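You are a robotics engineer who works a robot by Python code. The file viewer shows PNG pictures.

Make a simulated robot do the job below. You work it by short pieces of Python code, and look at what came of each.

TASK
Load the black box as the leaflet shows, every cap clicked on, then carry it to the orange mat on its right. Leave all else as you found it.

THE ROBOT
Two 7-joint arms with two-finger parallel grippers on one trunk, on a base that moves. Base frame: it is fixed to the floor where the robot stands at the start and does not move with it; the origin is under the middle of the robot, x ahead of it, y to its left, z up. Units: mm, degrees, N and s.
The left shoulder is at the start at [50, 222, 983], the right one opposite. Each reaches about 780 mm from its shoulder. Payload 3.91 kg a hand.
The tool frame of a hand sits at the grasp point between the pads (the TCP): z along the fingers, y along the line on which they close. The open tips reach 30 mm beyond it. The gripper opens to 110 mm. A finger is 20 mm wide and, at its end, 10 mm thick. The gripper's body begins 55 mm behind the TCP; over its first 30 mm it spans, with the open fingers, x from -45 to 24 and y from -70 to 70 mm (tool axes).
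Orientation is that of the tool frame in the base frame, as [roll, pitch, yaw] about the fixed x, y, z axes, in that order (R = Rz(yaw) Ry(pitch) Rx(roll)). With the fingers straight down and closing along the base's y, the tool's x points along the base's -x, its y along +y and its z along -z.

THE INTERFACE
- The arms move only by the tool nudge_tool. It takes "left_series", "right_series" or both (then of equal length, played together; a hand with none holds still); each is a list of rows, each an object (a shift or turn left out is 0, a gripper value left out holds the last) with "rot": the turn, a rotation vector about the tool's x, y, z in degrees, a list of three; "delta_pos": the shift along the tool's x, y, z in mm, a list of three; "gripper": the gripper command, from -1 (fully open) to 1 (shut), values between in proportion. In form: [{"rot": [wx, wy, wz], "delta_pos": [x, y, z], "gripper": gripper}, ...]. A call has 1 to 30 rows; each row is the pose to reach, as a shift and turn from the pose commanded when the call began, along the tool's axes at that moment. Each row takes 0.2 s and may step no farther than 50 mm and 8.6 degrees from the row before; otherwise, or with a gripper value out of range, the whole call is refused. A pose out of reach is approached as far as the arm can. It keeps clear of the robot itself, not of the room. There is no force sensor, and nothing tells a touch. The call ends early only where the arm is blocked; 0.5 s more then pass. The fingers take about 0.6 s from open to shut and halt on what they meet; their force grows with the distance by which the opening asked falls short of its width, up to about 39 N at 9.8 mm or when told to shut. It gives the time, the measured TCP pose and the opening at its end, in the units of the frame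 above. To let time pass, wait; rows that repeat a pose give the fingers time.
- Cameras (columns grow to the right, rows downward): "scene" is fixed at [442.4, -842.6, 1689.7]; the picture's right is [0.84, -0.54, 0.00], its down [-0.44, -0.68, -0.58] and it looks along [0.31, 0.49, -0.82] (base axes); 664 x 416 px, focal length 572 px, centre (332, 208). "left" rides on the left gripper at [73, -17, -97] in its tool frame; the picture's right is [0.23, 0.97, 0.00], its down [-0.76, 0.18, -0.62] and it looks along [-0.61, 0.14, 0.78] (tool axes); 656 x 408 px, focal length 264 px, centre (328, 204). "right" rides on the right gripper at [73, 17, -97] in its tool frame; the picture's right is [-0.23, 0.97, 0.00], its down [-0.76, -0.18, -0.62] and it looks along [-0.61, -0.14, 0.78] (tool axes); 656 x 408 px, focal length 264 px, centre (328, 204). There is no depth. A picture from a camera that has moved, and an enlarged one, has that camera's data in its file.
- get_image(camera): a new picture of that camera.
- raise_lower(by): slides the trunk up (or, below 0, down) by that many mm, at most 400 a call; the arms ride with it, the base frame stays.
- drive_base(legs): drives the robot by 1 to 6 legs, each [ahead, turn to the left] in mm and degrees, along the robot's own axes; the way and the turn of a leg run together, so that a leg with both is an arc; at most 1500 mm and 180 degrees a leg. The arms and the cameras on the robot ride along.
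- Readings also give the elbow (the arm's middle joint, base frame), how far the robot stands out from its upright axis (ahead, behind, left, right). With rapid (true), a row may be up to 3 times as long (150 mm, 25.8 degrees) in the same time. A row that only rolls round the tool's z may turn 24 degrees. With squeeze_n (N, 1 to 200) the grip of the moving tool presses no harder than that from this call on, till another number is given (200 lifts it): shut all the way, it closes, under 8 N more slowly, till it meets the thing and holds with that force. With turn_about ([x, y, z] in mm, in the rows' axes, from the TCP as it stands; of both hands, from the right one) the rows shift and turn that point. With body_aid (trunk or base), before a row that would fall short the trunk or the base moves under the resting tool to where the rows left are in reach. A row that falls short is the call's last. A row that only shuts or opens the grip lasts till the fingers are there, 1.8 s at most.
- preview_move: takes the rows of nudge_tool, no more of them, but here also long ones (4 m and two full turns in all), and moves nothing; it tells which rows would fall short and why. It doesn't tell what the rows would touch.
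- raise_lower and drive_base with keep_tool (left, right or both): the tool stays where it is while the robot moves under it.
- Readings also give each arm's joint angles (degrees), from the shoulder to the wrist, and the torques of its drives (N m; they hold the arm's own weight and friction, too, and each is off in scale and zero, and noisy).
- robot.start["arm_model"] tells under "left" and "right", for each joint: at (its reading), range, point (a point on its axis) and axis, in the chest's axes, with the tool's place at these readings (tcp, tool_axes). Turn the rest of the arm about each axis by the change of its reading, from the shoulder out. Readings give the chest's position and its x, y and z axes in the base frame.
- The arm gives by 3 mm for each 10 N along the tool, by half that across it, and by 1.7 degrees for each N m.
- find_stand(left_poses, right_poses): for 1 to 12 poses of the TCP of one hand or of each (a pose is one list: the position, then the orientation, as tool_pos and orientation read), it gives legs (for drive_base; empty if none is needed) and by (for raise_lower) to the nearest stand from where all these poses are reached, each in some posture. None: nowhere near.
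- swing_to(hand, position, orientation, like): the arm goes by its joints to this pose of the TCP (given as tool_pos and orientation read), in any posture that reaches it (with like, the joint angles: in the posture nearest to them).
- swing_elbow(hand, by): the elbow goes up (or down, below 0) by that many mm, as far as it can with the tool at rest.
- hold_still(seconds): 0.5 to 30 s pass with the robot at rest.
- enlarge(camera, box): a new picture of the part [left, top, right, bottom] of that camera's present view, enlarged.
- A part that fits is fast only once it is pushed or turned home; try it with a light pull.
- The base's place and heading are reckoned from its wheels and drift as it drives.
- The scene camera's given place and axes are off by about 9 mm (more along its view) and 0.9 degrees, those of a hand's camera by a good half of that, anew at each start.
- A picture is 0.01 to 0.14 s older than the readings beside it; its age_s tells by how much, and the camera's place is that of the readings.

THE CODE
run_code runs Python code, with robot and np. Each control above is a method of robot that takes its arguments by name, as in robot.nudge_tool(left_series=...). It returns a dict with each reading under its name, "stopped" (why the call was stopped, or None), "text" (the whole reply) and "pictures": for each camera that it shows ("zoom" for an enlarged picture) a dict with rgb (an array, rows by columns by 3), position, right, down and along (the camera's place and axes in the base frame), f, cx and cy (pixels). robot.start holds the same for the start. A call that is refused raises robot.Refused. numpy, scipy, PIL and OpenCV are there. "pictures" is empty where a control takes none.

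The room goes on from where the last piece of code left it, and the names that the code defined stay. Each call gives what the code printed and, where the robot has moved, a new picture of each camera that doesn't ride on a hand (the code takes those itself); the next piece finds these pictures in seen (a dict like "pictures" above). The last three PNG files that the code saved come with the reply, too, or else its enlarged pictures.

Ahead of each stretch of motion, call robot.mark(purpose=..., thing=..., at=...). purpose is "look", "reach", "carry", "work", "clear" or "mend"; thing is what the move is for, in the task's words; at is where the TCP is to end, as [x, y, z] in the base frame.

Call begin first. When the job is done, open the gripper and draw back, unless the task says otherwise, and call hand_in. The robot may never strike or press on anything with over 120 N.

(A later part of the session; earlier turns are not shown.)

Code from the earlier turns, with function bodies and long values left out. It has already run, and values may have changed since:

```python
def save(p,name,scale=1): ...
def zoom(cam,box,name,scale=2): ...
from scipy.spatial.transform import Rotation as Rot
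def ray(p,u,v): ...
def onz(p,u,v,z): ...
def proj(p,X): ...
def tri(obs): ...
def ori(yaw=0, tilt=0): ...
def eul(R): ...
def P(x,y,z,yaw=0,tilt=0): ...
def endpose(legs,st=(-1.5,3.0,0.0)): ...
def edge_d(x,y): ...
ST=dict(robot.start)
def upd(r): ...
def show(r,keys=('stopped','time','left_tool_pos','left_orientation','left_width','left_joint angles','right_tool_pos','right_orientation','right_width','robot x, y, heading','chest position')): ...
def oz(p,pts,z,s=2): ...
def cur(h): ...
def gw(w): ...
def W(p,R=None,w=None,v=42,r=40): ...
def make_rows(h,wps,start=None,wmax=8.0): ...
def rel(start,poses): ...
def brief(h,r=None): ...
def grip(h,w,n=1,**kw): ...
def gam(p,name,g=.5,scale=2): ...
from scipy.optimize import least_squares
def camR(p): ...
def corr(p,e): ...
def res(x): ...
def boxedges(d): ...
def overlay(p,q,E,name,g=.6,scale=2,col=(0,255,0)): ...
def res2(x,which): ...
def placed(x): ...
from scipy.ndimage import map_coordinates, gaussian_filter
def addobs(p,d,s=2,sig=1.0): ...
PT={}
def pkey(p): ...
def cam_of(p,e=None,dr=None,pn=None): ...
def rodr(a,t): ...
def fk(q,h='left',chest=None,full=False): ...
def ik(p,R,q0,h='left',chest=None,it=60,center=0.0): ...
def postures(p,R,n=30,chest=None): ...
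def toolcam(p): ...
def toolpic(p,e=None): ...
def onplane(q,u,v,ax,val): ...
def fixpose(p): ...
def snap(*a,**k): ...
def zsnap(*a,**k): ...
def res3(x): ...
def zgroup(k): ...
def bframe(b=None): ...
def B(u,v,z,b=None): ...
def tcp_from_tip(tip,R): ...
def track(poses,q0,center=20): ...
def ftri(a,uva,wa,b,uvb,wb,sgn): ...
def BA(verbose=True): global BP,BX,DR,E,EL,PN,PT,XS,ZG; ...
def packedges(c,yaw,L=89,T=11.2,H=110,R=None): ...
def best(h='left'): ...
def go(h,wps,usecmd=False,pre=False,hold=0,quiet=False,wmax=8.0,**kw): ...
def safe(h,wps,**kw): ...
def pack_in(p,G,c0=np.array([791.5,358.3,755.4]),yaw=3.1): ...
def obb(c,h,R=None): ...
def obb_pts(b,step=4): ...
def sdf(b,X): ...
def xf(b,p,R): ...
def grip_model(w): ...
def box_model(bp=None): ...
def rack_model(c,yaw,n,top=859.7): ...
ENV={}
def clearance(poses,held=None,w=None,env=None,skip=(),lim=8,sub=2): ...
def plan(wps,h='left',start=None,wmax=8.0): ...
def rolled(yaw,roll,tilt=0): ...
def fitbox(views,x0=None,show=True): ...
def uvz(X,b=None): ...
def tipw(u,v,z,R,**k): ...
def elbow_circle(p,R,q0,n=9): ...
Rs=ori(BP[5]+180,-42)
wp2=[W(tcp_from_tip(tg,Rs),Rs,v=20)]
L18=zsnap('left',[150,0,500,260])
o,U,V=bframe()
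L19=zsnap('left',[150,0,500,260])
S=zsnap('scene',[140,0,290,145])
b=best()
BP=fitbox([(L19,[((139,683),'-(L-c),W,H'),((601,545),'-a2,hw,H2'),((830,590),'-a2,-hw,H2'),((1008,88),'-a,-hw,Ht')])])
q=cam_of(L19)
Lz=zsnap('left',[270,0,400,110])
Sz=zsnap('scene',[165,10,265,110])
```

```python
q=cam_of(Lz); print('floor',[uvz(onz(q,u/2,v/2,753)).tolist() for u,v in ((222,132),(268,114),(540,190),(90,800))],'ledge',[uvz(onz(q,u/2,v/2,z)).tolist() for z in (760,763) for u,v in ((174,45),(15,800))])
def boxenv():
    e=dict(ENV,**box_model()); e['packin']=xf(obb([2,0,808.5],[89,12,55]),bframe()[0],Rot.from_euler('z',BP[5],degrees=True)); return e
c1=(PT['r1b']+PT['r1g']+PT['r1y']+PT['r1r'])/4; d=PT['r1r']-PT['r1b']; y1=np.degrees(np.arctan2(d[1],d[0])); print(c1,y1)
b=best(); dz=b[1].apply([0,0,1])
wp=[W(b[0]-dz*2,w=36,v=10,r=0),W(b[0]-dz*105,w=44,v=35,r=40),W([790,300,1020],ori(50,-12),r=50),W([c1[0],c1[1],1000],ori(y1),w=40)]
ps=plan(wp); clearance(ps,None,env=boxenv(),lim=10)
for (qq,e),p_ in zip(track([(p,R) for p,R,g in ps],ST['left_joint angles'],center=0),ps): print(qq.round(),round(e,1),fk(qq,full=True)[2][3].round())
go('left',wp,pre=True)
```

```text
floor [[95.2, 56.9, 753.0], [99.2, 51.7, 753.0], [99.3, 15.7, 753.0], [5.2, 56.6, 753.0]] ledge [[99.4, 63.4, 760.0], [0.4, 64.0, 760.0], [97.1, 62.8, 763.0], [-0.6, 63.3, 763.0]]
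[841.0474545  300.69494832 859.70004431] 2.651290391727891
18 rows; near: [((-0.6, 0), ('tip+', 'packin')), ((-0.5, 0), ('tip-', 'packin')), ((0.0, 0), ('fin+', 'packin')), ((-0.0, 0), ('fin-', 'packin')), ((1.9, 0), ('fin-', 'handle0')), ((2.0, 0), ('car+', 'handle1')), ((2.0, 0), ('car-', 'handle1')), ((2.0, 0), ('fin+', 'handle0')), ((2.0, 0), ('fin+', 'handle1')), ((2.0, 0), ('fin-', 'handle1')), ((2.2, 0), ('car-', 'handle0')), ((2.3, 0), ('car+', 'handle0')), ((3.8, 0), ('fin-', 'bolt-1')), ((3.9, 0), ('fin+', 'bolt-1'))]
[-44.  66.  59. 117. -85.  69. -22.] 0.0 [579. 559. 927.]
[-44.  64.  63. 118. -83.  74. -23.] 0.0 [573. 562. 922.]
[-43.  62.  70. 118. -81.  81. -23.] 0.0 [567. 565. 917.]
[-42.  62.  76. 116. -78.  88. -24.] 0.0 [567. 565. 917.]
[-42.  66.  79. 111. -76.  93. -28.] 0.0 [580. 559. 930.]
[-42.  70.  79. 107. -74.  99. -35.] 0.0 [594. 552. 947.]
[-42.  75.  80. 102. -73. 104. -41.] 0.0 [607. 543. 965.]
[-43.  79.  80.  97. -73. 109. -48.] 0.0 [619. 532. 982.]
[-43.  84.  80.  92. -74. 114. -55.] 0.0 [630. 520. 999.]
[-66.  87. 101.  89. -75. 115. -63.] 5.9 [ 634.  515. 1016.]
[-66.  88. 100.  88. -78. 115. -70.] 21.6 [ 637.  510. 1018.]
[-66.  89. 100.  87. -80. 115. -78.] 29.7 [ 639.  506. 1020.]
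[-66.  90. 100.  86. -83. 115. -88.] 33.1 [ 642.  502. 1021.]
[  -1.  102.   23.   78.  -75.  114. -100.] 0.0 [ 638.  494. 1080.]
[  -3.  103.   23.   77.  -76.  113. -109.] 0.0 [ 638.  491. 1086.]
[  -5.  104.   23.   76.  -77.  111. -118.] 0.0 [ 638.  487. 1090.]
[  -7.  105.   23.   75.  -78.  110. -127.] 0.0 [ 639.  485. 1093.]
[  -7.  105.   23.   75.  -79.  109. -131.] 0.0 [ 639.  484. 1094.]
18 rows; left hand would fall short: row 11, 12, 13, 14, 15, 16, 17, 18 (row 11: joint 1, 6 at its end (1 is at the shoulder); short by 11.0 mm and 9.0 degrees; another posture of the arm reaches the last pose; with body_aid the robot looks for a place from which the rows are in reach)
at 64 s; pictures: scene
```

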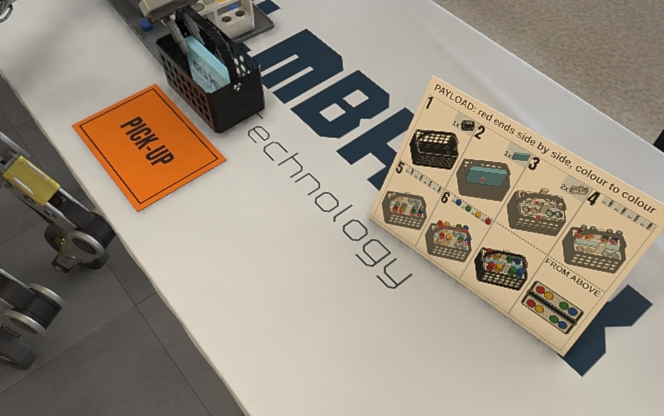

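```python
def predict(ps,q0=None,show=True):
    tr=track([(p,R) for p,R,g in ps],ST['left_joint angles'] if q0 is None else q0,center=0)
    el=np.array([fk(qq,full=True)[2][3] for qq,e in tr])
    if show: print('   own: end q',tr[-1][0].round(),'max err',round(max(e for _,e in tr),1),'min elbow z',el[:,2].min().round(),'max j6',round(max(abs(qq[5]) for qq,_ in tr)))
    return tr
for mid,Rm in (([845,265,975],ori(88,-33)),([850,230,975],ori(90,-28)),([820,230,985],ori(90,-25)),([870,280,975],ori(80,-30))):
    wp=[W(b[0]-dz*2,w=36,v=10,r=0),W(b[0]-dz*108,w=44,v=35,r=40),W(mid,Rm,r=40),W([c1[0],c1[1],990],ori(y1),w=40)]
    print(mid); ps=plan(wp); predict(ps); clearance(ps[3:],None,env=boxenv(),lim=12); go('left',wp,pre=True)
```

```text
[845, 265, 975]
   own: end q [ -28.   98.   52.   76.  -88.  115. -130.] max err 0.0 min elbow z 917.0 max j6 115
16 rows; near: []
19 rows; every row is in reach
[850, 230, 975]
   own: end q [ -28.   98.   52.   76.  -88.  115. -130.] max err 0.0 min elbow z 917.0 max j6 115
16 rows; near: []
19 rows; every row is in reach
[820, 230, 985]
   own: end q [ -28.   98.   52.   76.  -88.  115. -130.] max err 0.0 min elbow z 917.0 max j6 115
16 rows; near: []
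19 rows; every row is in reach
[870, 280, 975]
   own: end q [ -28.   98.   52.   76.  -88.  115. -130.] max err 0.0 min elbow z 917.0 max j6 115
15 rows; near: []
18 rows; every row is in reach
at 64 s; pictures: scene
```

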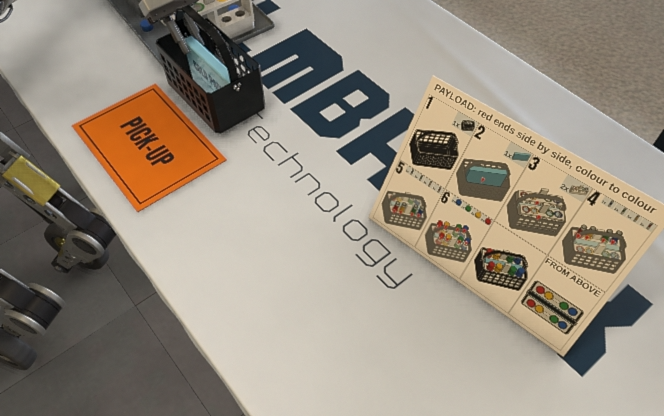

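```python
robot.mark(purpose='clear',thing='cold pack',at=(b[0]-dz*108).round().tolist())
grip('left',36)
robot.mark(purpose='reach',thing='rack',at=[841,300.7,930])
wp=[W(b[0]-dz*108,w=44,v=35,r=40),W([840,268,978],ori(85,-31),r=40),W([c1[0],c1[1],990],ori(y1),w=40)]
safe('left',wp); print(ST['left_elbow'])
L20=zsnap('left',[170,0,500,260]); 
def drawE(p,edges,name,circles=(),g=.8,scale=2):
    q=cam_of(p); Es=list(edges)
    for c,r_ in circles:
        t=np.linspace(0,2*np.pi,37); P_=np.array(c)+r_*np.stack([np.cos(t),np.sin(t),0*t],1); Es+=[np.array([P_[i],P_[i+1]]) for i in range(36)]
    overlay(p,q,Es,name,g=g,scale=scale)
def obb_edges(b):
    c,h,R=b; cs=np.array([[a,b_,d] for a in(-1,1) for b_ in(-1,1) for d in(-1,1)])*h; X=R.apply(cs)+c
    return [np.array([X[i],X[j]]) for i in range(8) for j in range(i) if bin(i^j).count('1')==1]
drawE(L20,obb_edges(ENV['rack1tab']),'a.png',[(PT[k],18) for k in('r1b','r1g','r1y','r1r')]); S=zsnap('scene',[140,0,290,145]); gam(S,'s.png',.7)
```

```text
grip left w 35.8 pos [740.0, 198.9, 869.5] None
t 68.5 at [840.4 299.7 989.6] err [-0.7 -1.  -0.4] [ 0.   0.3 -0.2] chain [-1.5  2.7  1.2] w 40.9 q [ -30   98   55   76  -88  115 -130] chest [177.3, 260.1, 1010.8]
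[649.7, 478.5, 1058.4]
at 68 s; pictures: scene, a.png, s.png
```

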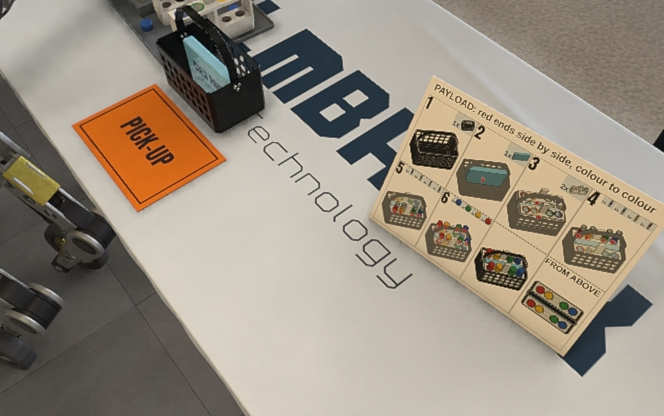

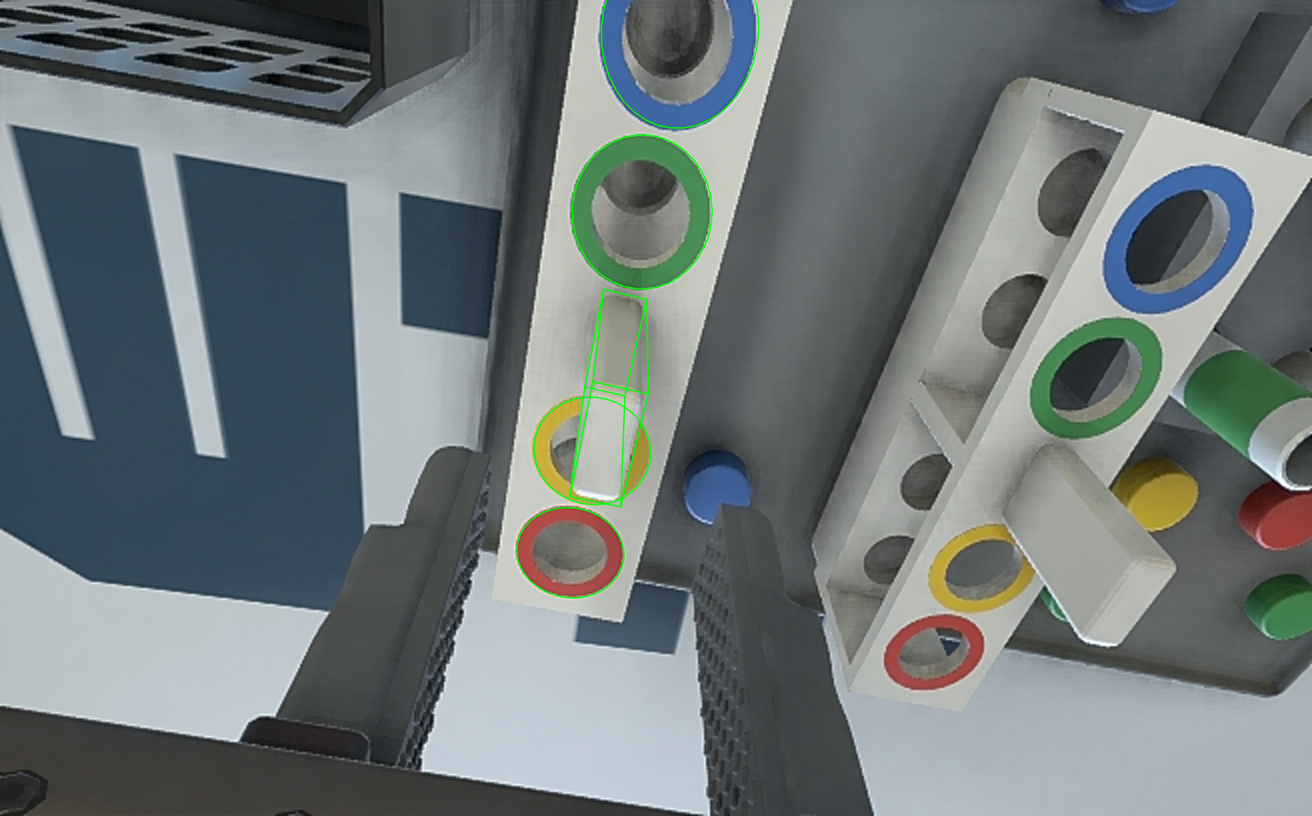

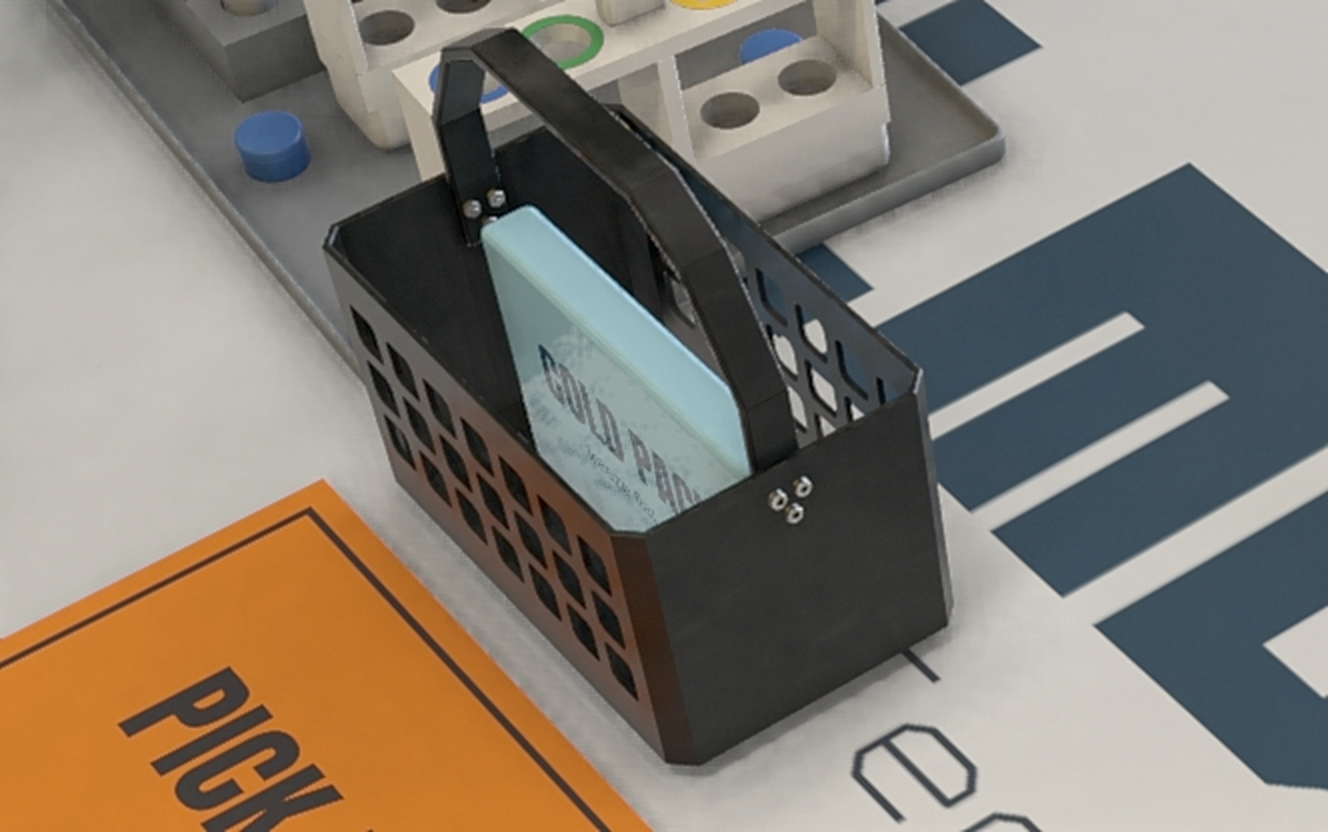

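```python
safe('left',[W([c1[0],c1[1],930],ori(y1),w=30,v=24)])
L21=zsnap('left',[170,0,500,260]); drawE(L21,obb_edges(ENV['rack1tab']),'a.png',[(PT[k],18) for k in('r1b','r1g','r1y','r1r')])
```

```text
t 70.0 at [841.3 301.1 930.4] err [0.3 0.4 0.4] [-0.1 -0.3  0.1] chain [-1.5  3.1  1.6] w 29.7 q [ -32   92   51   82  -91  108 -128] chest [177.3, 260.2, 1010.8]
at 70 s; pictures: scene, a.png
```

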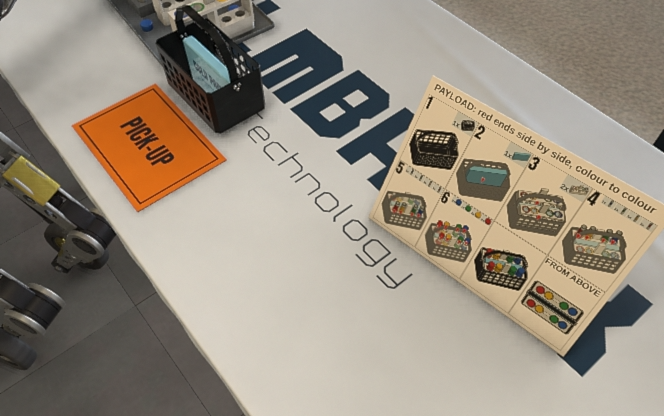

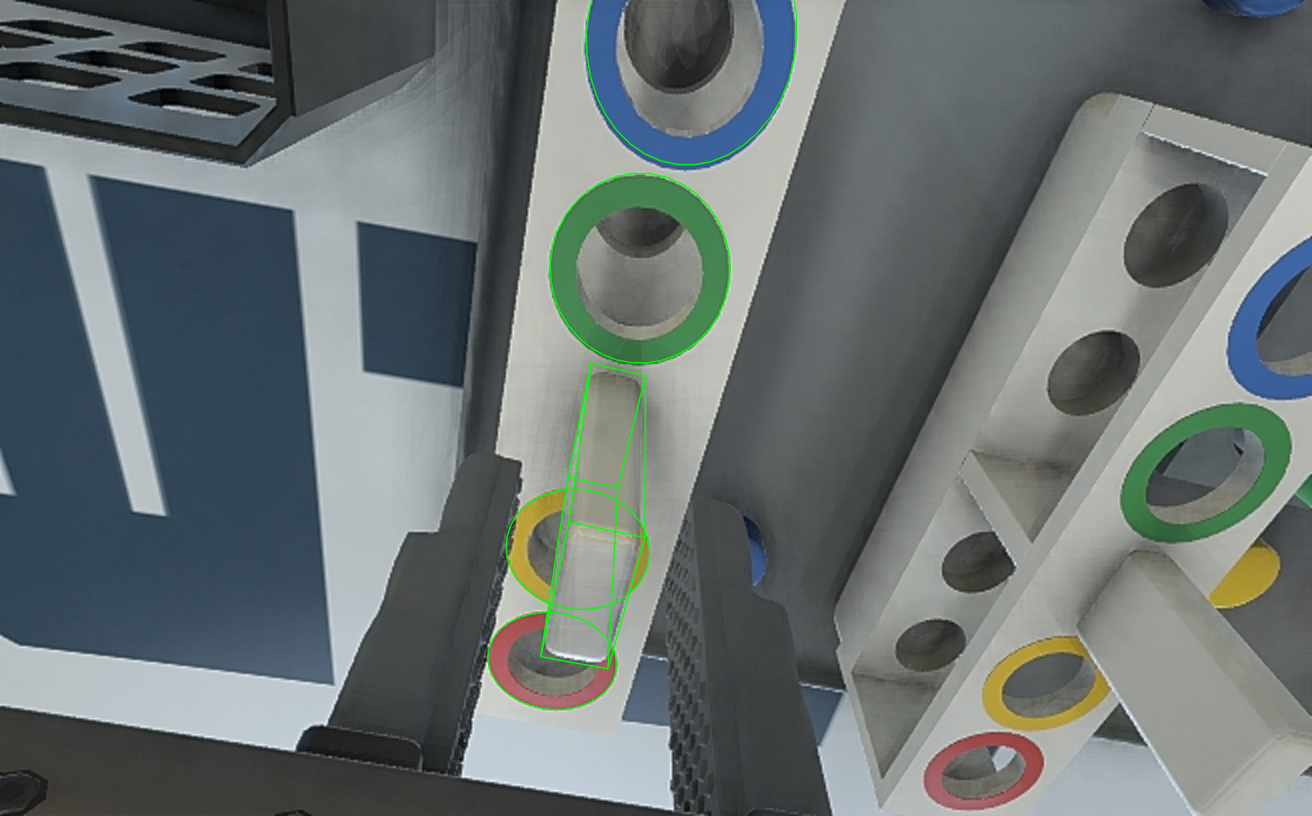

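```python
def feat(p,kind):
    key='_f'+kind
    if key not in p:
        a=p['rgb'].astype(np.float32)
        if kind=='chroma': g=(a.max(2)-a.min(2))/(a.max(2)+20)*255
        elif kind=='lum': g=a.mean(2)
        elif kind=='min': g=a.min(2)
        p[key]=gaussian_filter(g,.6)
    return p[key]
def fit_circle(p,c,r,kind='chroma',pol=-1,band=3.,freer=False,q=None,iters=3,thr=6,arc=None,ret=False):
    q=q or cam_of(p); g=feat(p,kind); c=np.array(c,float); t=np.linspace(0,2*np.pi,90,endpoint=False) if arc is None else np.radians(np.linspace(arc[0],arc[1],60))
    D=np.stack([np.cos(t),np.sin(t),0*t],1)
    for it in range(iters):
        s_=np.arange(-band,band+1e-6,.1); X=c+(r+s_[None,:,None])*D[:,None,:]; uv=proj(q,X.reshape(-1,3)).reshape(len(t),len(s_),2)
        val=map_coordinates(g,[uv[...,1]-.5,uv[...,0]-.5],order=1,cval=np.nan)
        gr=pol*(val[:,6:]-val[:,:-6]); ok=~np.isnan(gr).any(1); gr=np.nan_to_num(gr); k=gr.argmax(1); mag=gr.max(1); ok&=(mag>max(thr,.3*np.percentile(mag,75)))&(k>0)&(k<gr.shape[1]-1)
        if ok.sum()<12: return None
        Pe=(c+(r+s_[k+3])[:,None]*D)[ok][:,:2]
        f=lambda x:np.linalg.norm(Pe-x[:2],axis=1)-(x[2] if freer else r)
        so=least_squares(f,[c[0],c[1],r],loss='cauchy',f_scale=.25); c[:2]=so.x[:2]
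        if freer: r=so.x[2]
        band=max(1.2,band*.5)
    inl=np.abs(so.fun)<.45
    return dict(c=c,r=r,n=int(inl.sum()),rms=float(np.sqrt(np.mean(so.fun[inl]**2))) if inl.any() else 9)
def pf(d): return None if d is None else (d['c'].round(2).tolist(),round(float(d['r']),2),d['n'],round(d['rms'],2))
for p in (L20,L21):
    print([pf(fit_circle(p,PT[k],18,freer=True)) for k in('r1b','r1g','r1y','r1r')])
print('hole',pf(fit_circle(L21,PT['r1g'],12.8,pol=1,freer=True)))
grip('left',0)
G1=best(); L22=zsnap('left',[170,0,500,260])
fr=[fit_circle(L22,PT[k],18) for k in('r1b','r1g','r1r')]; print([pf(d) for d in fr])
def held_rack(G,rb,rr,top=859.7):
    c=(rb+rr)/2; yaw=np.degrees(np.arctan2(*(rr-rb)[1::-1])); Ri=G[1].inv()
    return {k:xf(b_,-Ri.apply(G[0]),Ri) for k,b_ in rack_model(c,yaw,'R',top).items()},(Ri.apply(c-G[0]),Ri*Rot.from_euler('z',yaw,degrees=True))
HR,RT=held_rack(G1,fr[0]['c'],fr[2]['c']); print(RT[0],RT[1].as_euler('xyz',degrees=True))
for k in('rack1','rack1base','rack1tab'): ENV.pop(k)
def rack_goal(v,dz_,u=0):
    Rr=Rot.from_euler('z',BP[5]+180,degrees=True); Rt=Rr*RT[1].inv(); return B(u,v,858+dz_)-Rt.apply(RT[0]),Rt
pg,Rg=rack_goal(37.7,132)
wp=[W(G1[0]+[0,0,137],v=35,r=30),W([830,215,1067],ori(60),r=50),W(pg,Rg,v=35)]
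ps=plan(wp); clearance(ps[1:],HR,w=12,env=boxenv(),lim=12); predict(ps); go('left',wp,pre=True)
```

```text
[([769.45, 297.05, 859.72], 17.95, 55, 0.07), ([807.3, 298.86, 859.72], 17.9, 90, 0.09), ([875.07, 302.04, 859.7], 18.05, 69, 0.16), ([912.99, 303.76, 859.66], 17.97, 90, 0.16)]
[([769.68, 297.4, 859.72], 18.0, 55, 0.04), ([807.55, 299.18, 859.72], 17.95, 90, 0.06), ([875.28, 302.35, 859.7], 18.08, 46, 0.15), ([913.25, 304.13, 859.66], 18.02, 71, 0.12)]
hole ([807.6, 299.21, 859.72], 12.69, 88, 0.13)
grip left w 11.4 pos [841.4, 301.3, 931.9] None
[([769.71, 297.22, 859.72], 18.0, 55, 0.06), ([807.63, 299.01, 859.72], 18.0, 90, 0.07), ([913.48, 304.12, 859.66], 18.0, 29, 0.15)]
[-0.05460558 -0.35664246 71.00623928] [-179.85791468   -0.18527145 -179.96506326]
16 rows; near: [((-2.7, 9), ('R', 'handle3')), ((-2.4, 6), ('Rbase', 'handle1')), ((-2.4, 7), ('R', 'handle1')), ((-2.4, 8), ('R', 'handle2')), ((-1.7, 6), ('Rbase', 'handle0')), ((1.7, 13), ('R', 'handle4')), ((2.8, 14), ('R', 'handle5')), ((5.9, 15), ('R', 'handle0')), ((5.9, 15), ('R', 'handle6')), ((8.5, 15), ('Rbase', 'handle5')), ((9.0, 15), ('Rbase', 'handle6')), ((10.8, 15), ('Rbase', 'ch-11')), ((10.8, 15), ('Rbase', 'side1')), ((11.1, 14), ('Rbase', 'end-1'))]
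   own: end q [-32. 134.  36.  65. -55. 101. -24.] max err 0.0 min elbow z 1036.0 max j6 115
17 rows; every row is in reach
at 71 s; pictures: scene, 251_zoom.png
```

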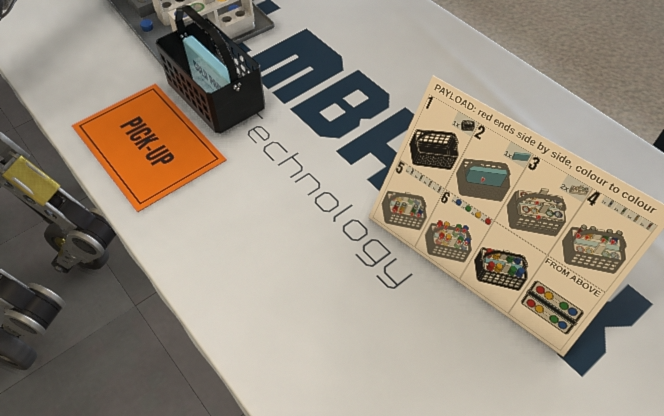

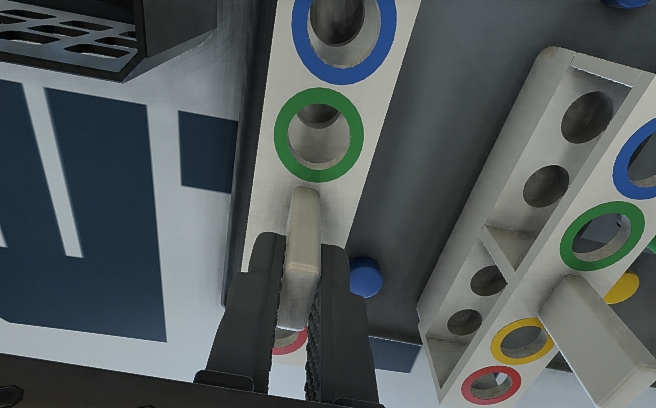

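```python
wp=[W(G1[0]+[0,0,138],v=35,r=30),W([852,280,1068],ori(68),r=40),W([812,170,1066],Rg,r=40),W(pg,Rg,v=30)]
ps=plan(wp); w_=clearance(ps[1:],HR,w=12,env=boxenv(),lim=12); predict(ps)
if min(v[0] for v in w_.values())>3:
    robot.mark(purpose='carry',thing='rack',at=rack_goal(37.7,0)[0].round().tolist())
    safe('left',wp); print(ST['left_elbow'])
    L23=zsnap('left',[170,0,500,260]); drawE(L23,placed(BP),'a.png',g=.6); S=zsnap('scene',[140,0,290,145]); gam(S,'s.png',.7)
```

```text
18 rows; near: [((4.5, 17), ('R', 'handle1')), ((4.5, 17), ('R', 'handle2')), ((4.5, 17), ('R', 'handle3')), ((4.5, 17), ('R', 'handle4')), ((4.5, 17), ('R', 'handle5')), ((5.9, 17), ('R', 'handle0')), ((5.9, 17), ('R', 'handle6')), ((8.5, 17), ('Rbase', 'handle1')), ((8.5, 17), ('Rbase', 'handle5')), ((9.0, 17), ('Rbase', 'handle0')), ((9.0, 17), ('Rbase', 'handle6')), ((11.2, 17), ('Rbase', 'ch-11')), ((11.3, 17), ('Rbase', 'side1')), ((11.5, 17), ('Rbase', 'end-1'))]
   own: end q [-32. 133.  38.  65. -56. 102. -24.] max err 0.0 min elbow z 1036.0 max j6 115
t 74.9 at [ 786.4  122.3 1061.7] err [-0.5 -3.   0.7] [-0.1 -0.  -0.1] chain [-2.2  0.6  3.1] w 11.4 q [-28 139  25  65 -47  96 -28] chest [177.4, 260.2, 1010.5]
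[615.4, 350.6, 1203.1]
at 75 s; pictures: scene, a.png, s.png
```

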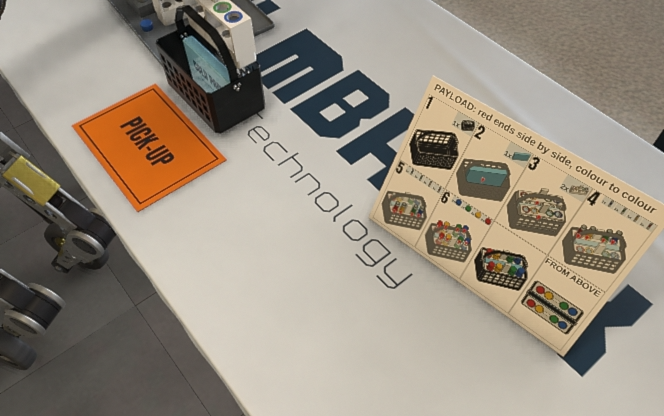

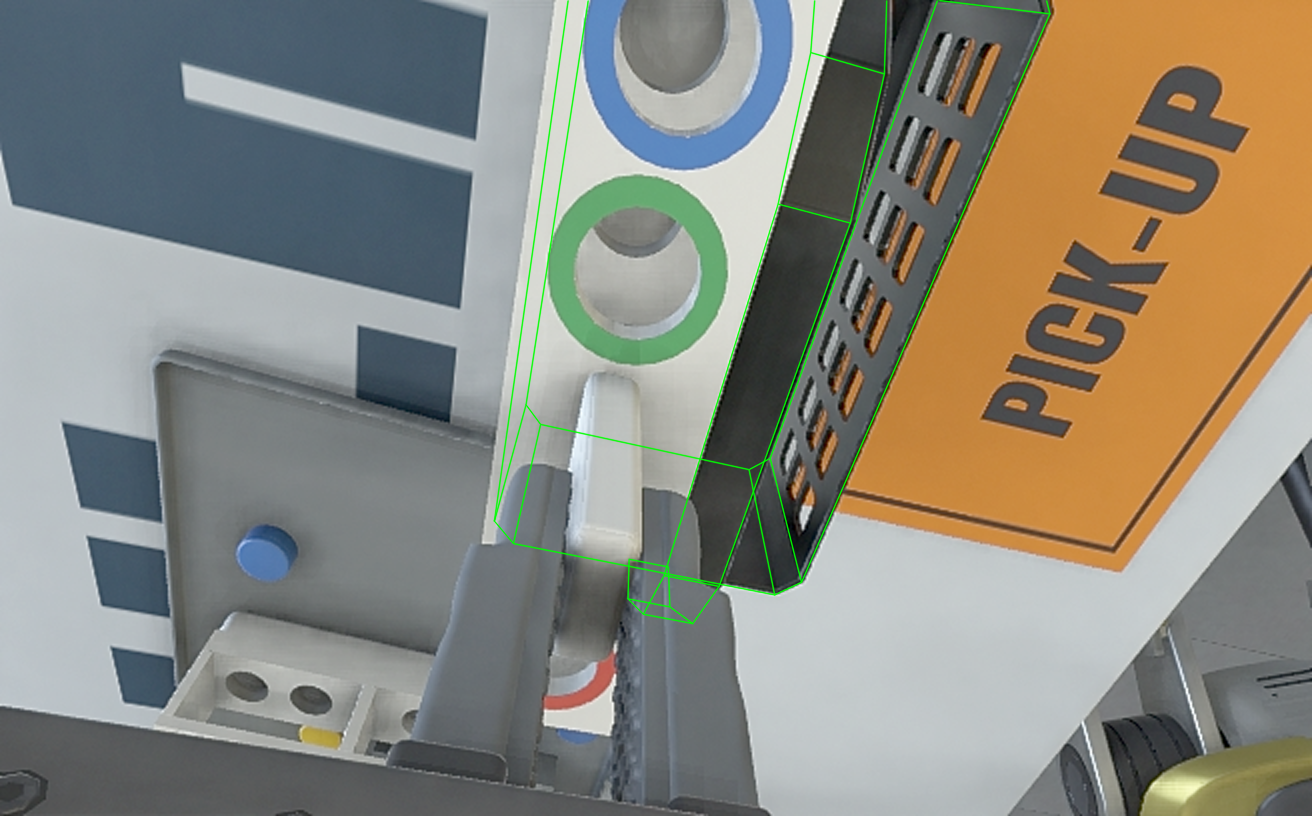

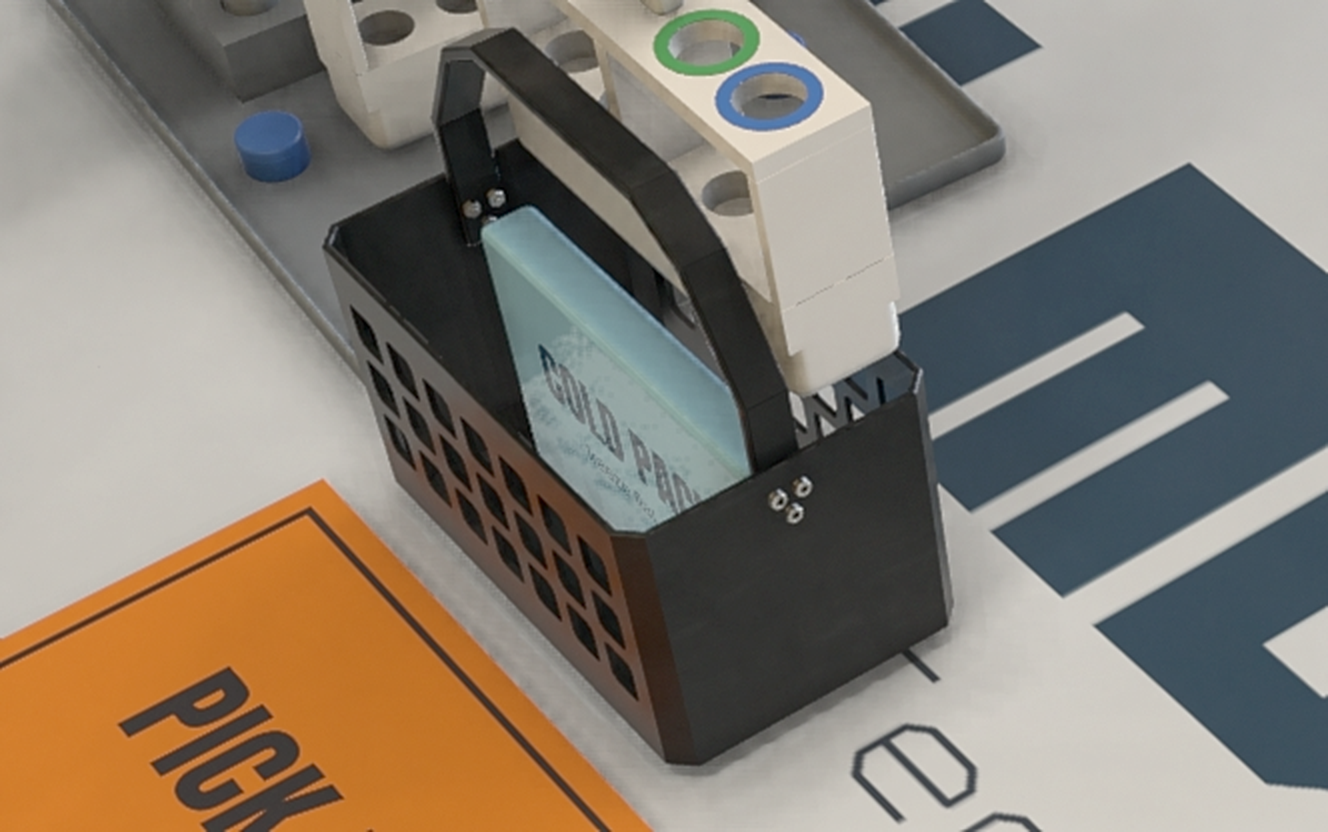

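```python
def rackpose():
    b=best(); c=b[0]+b[1].apply(RT[0]); Rr=b[1]*RT[1]
    return 'step corners',[uvz(c+Rr.apply([a*97.3,s_*23.7,-85])).tolist() for a in(1,-1) for s_ in(1,-1)]
print(rackpose())
pg,Rg=rack_goal(37.6,106)
go('left',[W(pg+[0,0,12],Rg,v=12,r=4),W(pg,Rg,v=10)])
print(rackpose())
L24=zsnap('left',[170,0,500,260]); drawE(L24,placed(BP),'a.png',g=.6); S=zsnap('scene',[200,10,290,90]); gam(S,'s.png',.7)
```

```text
('step corners', [[-94.0, 13.3, 905.5], [-94.0, 60.7, 905.5], [100.6, 13.1, 906.0], [100.6, 60.5, 906.0]])
t 76.2 at [ 787.7  126.4 1033.1] err [ 0.9  1.1 -1.9] [-0.   0.1 -0.1] chain [-1.3  1.6  1.2] w 11.4 q [-28 137  23  70 -48  92 -26] chest [177.3, 260.2, 1010.5]
('step corners', [[-98.3, 14.8, 877.1], [-98.2, 62.2, 877.1], [96.3, 14.6, 877.2], [96.4, 62.0, 877.1]])
at 76 s; pictures: scene, a.png, s.png
```

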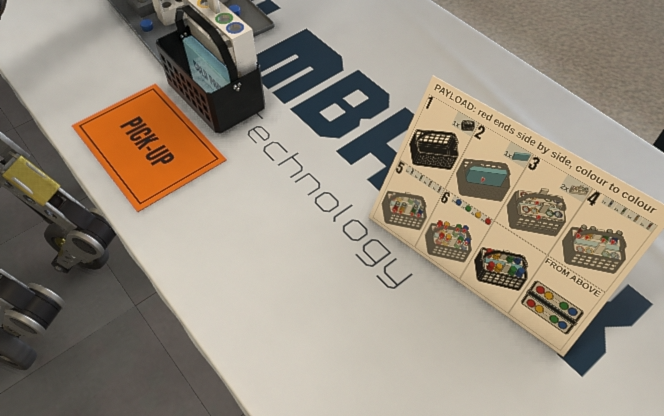

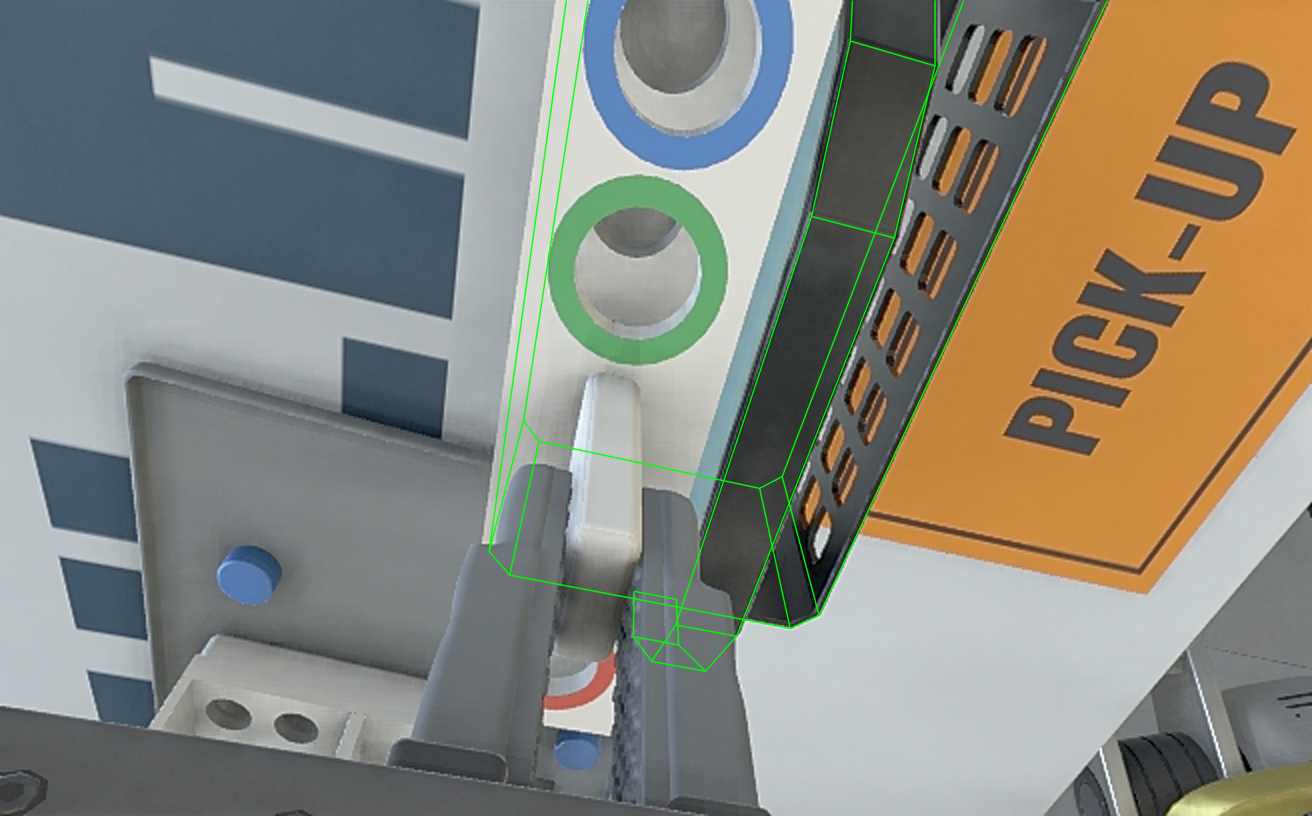

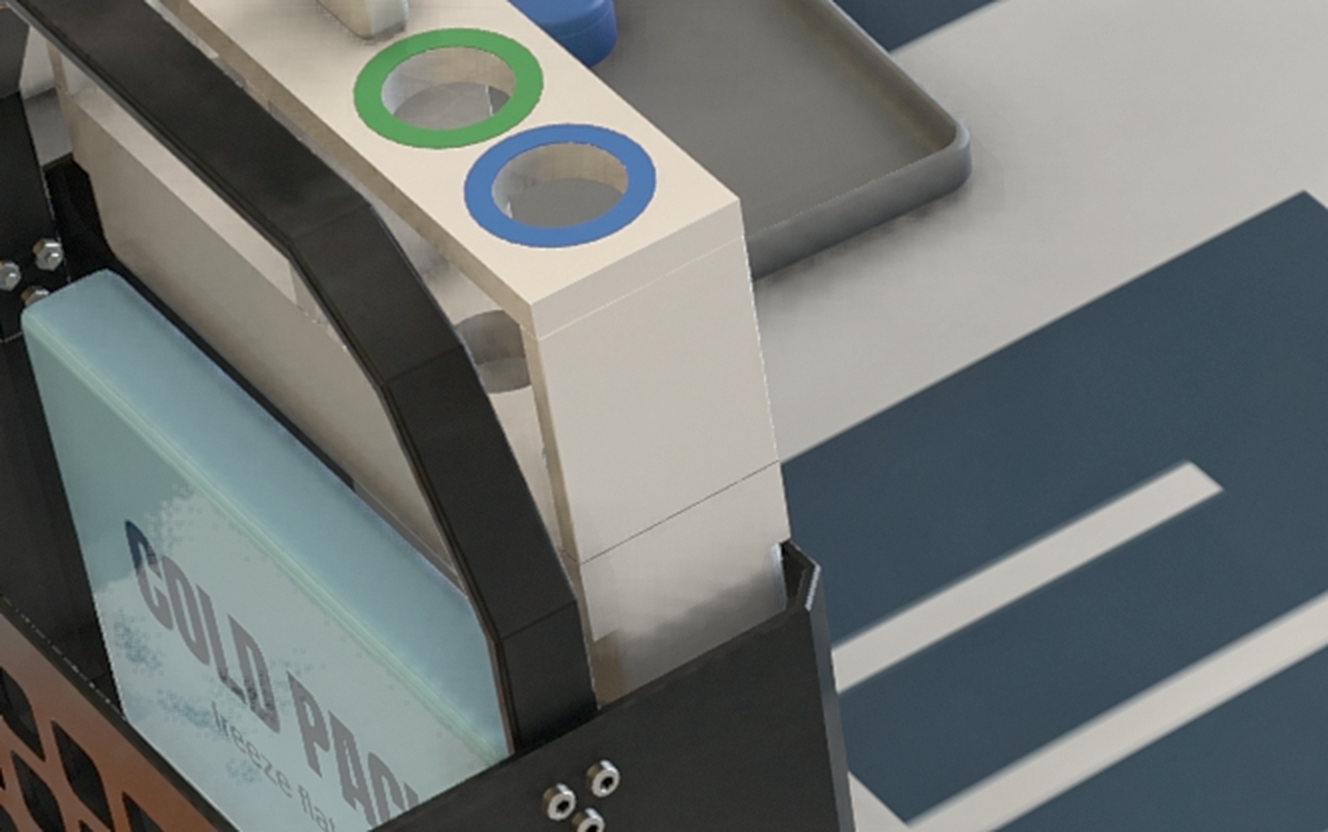

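```python
pg,Rg=rack_goal(37.4,0,u=-.2)
go('left',[W(pg+[0,0,88],Rg,v=7,r=0),W(pg+[0,0,14],Rg,v=20,r=0),W(pg+[0,0,-.5],Rg,v=7)])
print(rackpose(),ST['left_joint torques'])
L25=zsnap('left',[170,0,500,260]); drawE(L25,placed(BP),'a.png',g=.6); S=zsnap('scene',[140,0,290,145]); gam(S,'s.png',.7)
```

```text
t 78.4 at [788.5 127.3 930.3] err [1.9 1.9 1.8] [-0.1  0.1  0.4] chain [0.4 3.  3. ] w 11.4 q [-32 131  19  82 -53  78 -22] chest [177.0, 260.2, 1010.6]
('step corners', [[-98.9, 15.0, 774.3], [-99.2, 62.4, 774.2], [95.7, 16.3, 774.4], [95.4, 63.7, 774.4]]) [8.23, 5.81, 2.84, -2.84, -0.48, -0.1, 0.05]
at 78 s; pictures: scene, a.png, s.png
```

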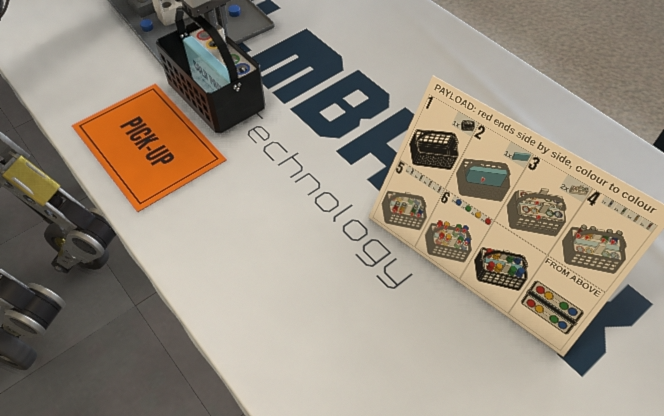

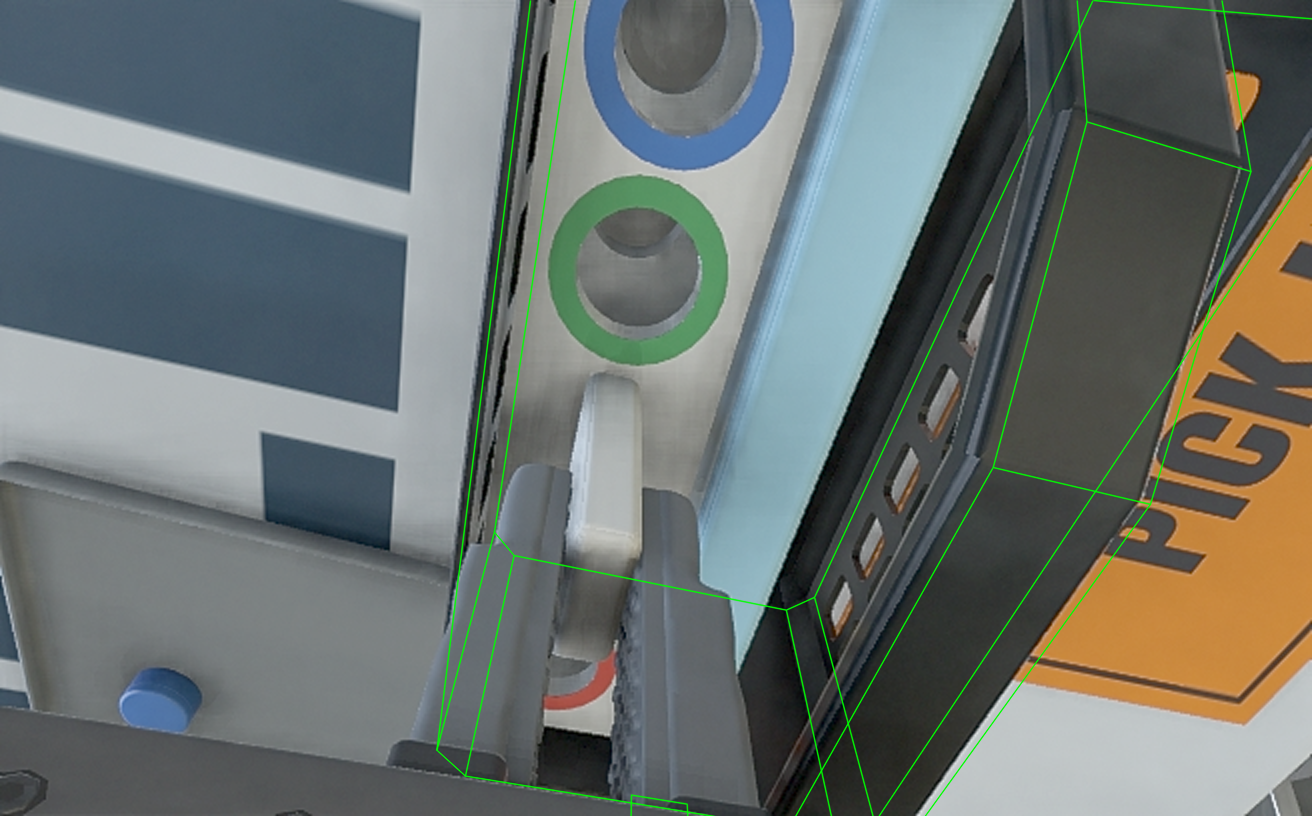

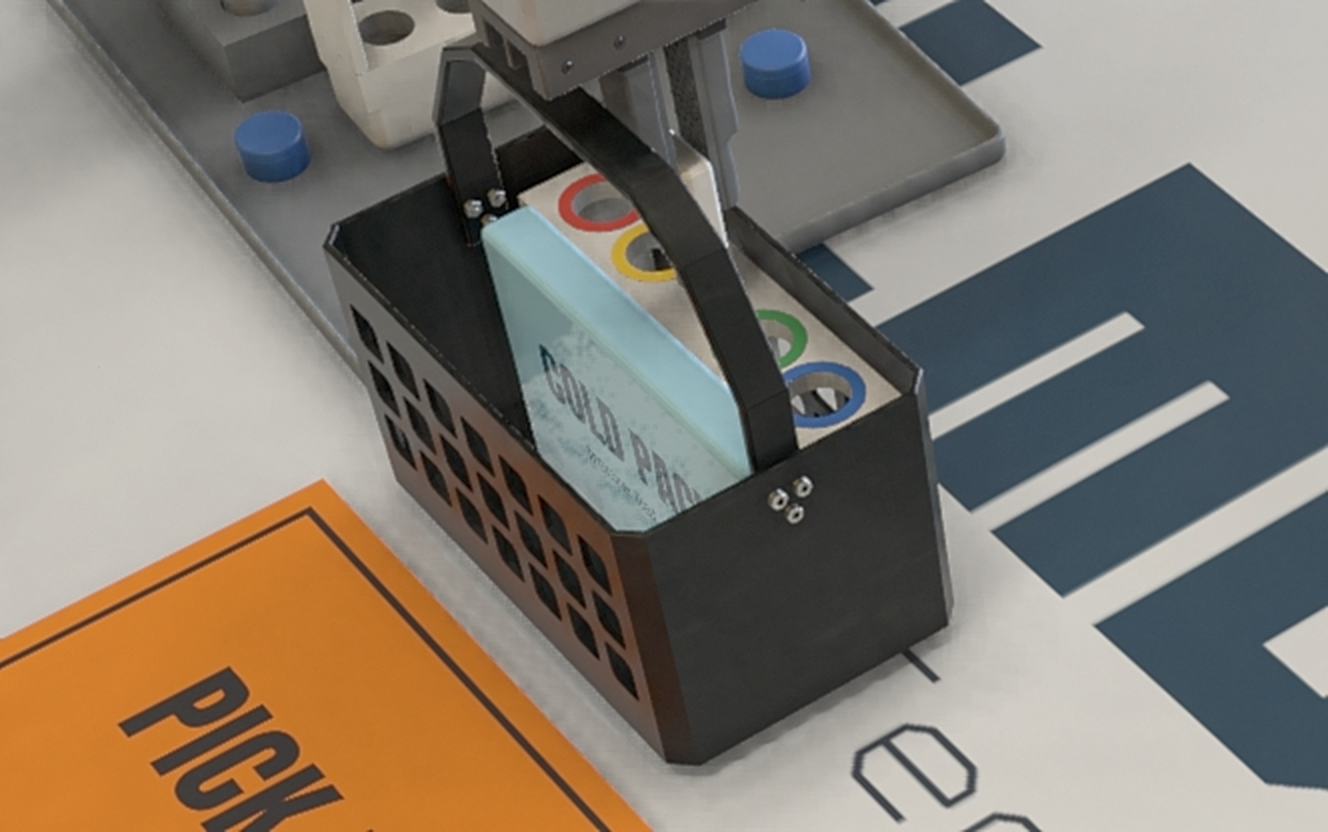

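```python
robot.mark(purpose='clear',thing='rack',at=(best()[0]+[0,0,70]).round().tolist())
grip('left',19)
c2=(PT['r2b']+PT['r2g']+PT['r2y']+PT['r2r'])/4; d=PT['r2r']-PT['r2b']; y2=np.degrees(np.arctan2(d[1],d[0])); print(c2,y2)
b=best(); o,U,V=bframe()
ENV.update(rack_model(B(-1,38,0),BP[5],'rackF',859.3))
robot.mark(purpose='reach',thing='rack',at=[round(c2[0]),round(c2[1]),930])
wp=[W(b[0]+[0,0,50]+V*1,w=21,v=30,r=15),W(b[0]+[0,0,78]+V*12-U*30,w=30,v=35,r=20),W([c2[0],c2[1],985],ori(y2),w=36)]
ps=plan(wp); w_=clearance(ps[1:],None,env=boxenv(),lim=8); predict(ps)
safe('left',wp); print(ST['left_elbow'])
L26=zsnap('left',[170,0,500,260]); fr=[fit_circle(L26,PT[k],18) for k in('r2b','r2g','r2y','r2r')]; print([pf(d) for d in fr])
drawE(L26,obb_edges(ENV['rack2tab']),'a.png',[(d['c'],18) for d in fr if d])
```

```text
grip left w 19.3 pos [786.6, 127.3, 927.6] None
[847.69060402 439.76061444 859.72223371] 2.5945258218135403
15 rows; near: []
   own: end q [  47.  107.  -32.   72.  -83.  109. -150.] max err 0.0 min elbow z 1065.0 max j6 113
t 82.8 at [846.5 437.1 984. ] err [-1.2 -2.6 -1. ] [-0.4 -0.2 -0.3] chain [-2.5  0.8 -0.5] w 36.5 q [  38  113  -32   73  -75  102 -151] chest [176.3, 260.2, 1012.8]
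[586.5, 548.8, 1108.3]
[([776.4, 435.7, 859.72], 18.0, 56, 0.07), ([814.34, 437.49, 859.73], 18.0, 90, 0.1), ([882.46, 440.61, 859.71], 18.0, 58, 0.14), ([920.51, 442.42, 859.73], 18.0, 89, 0.18)]
at 83 s; pictures: scene, a.png
```

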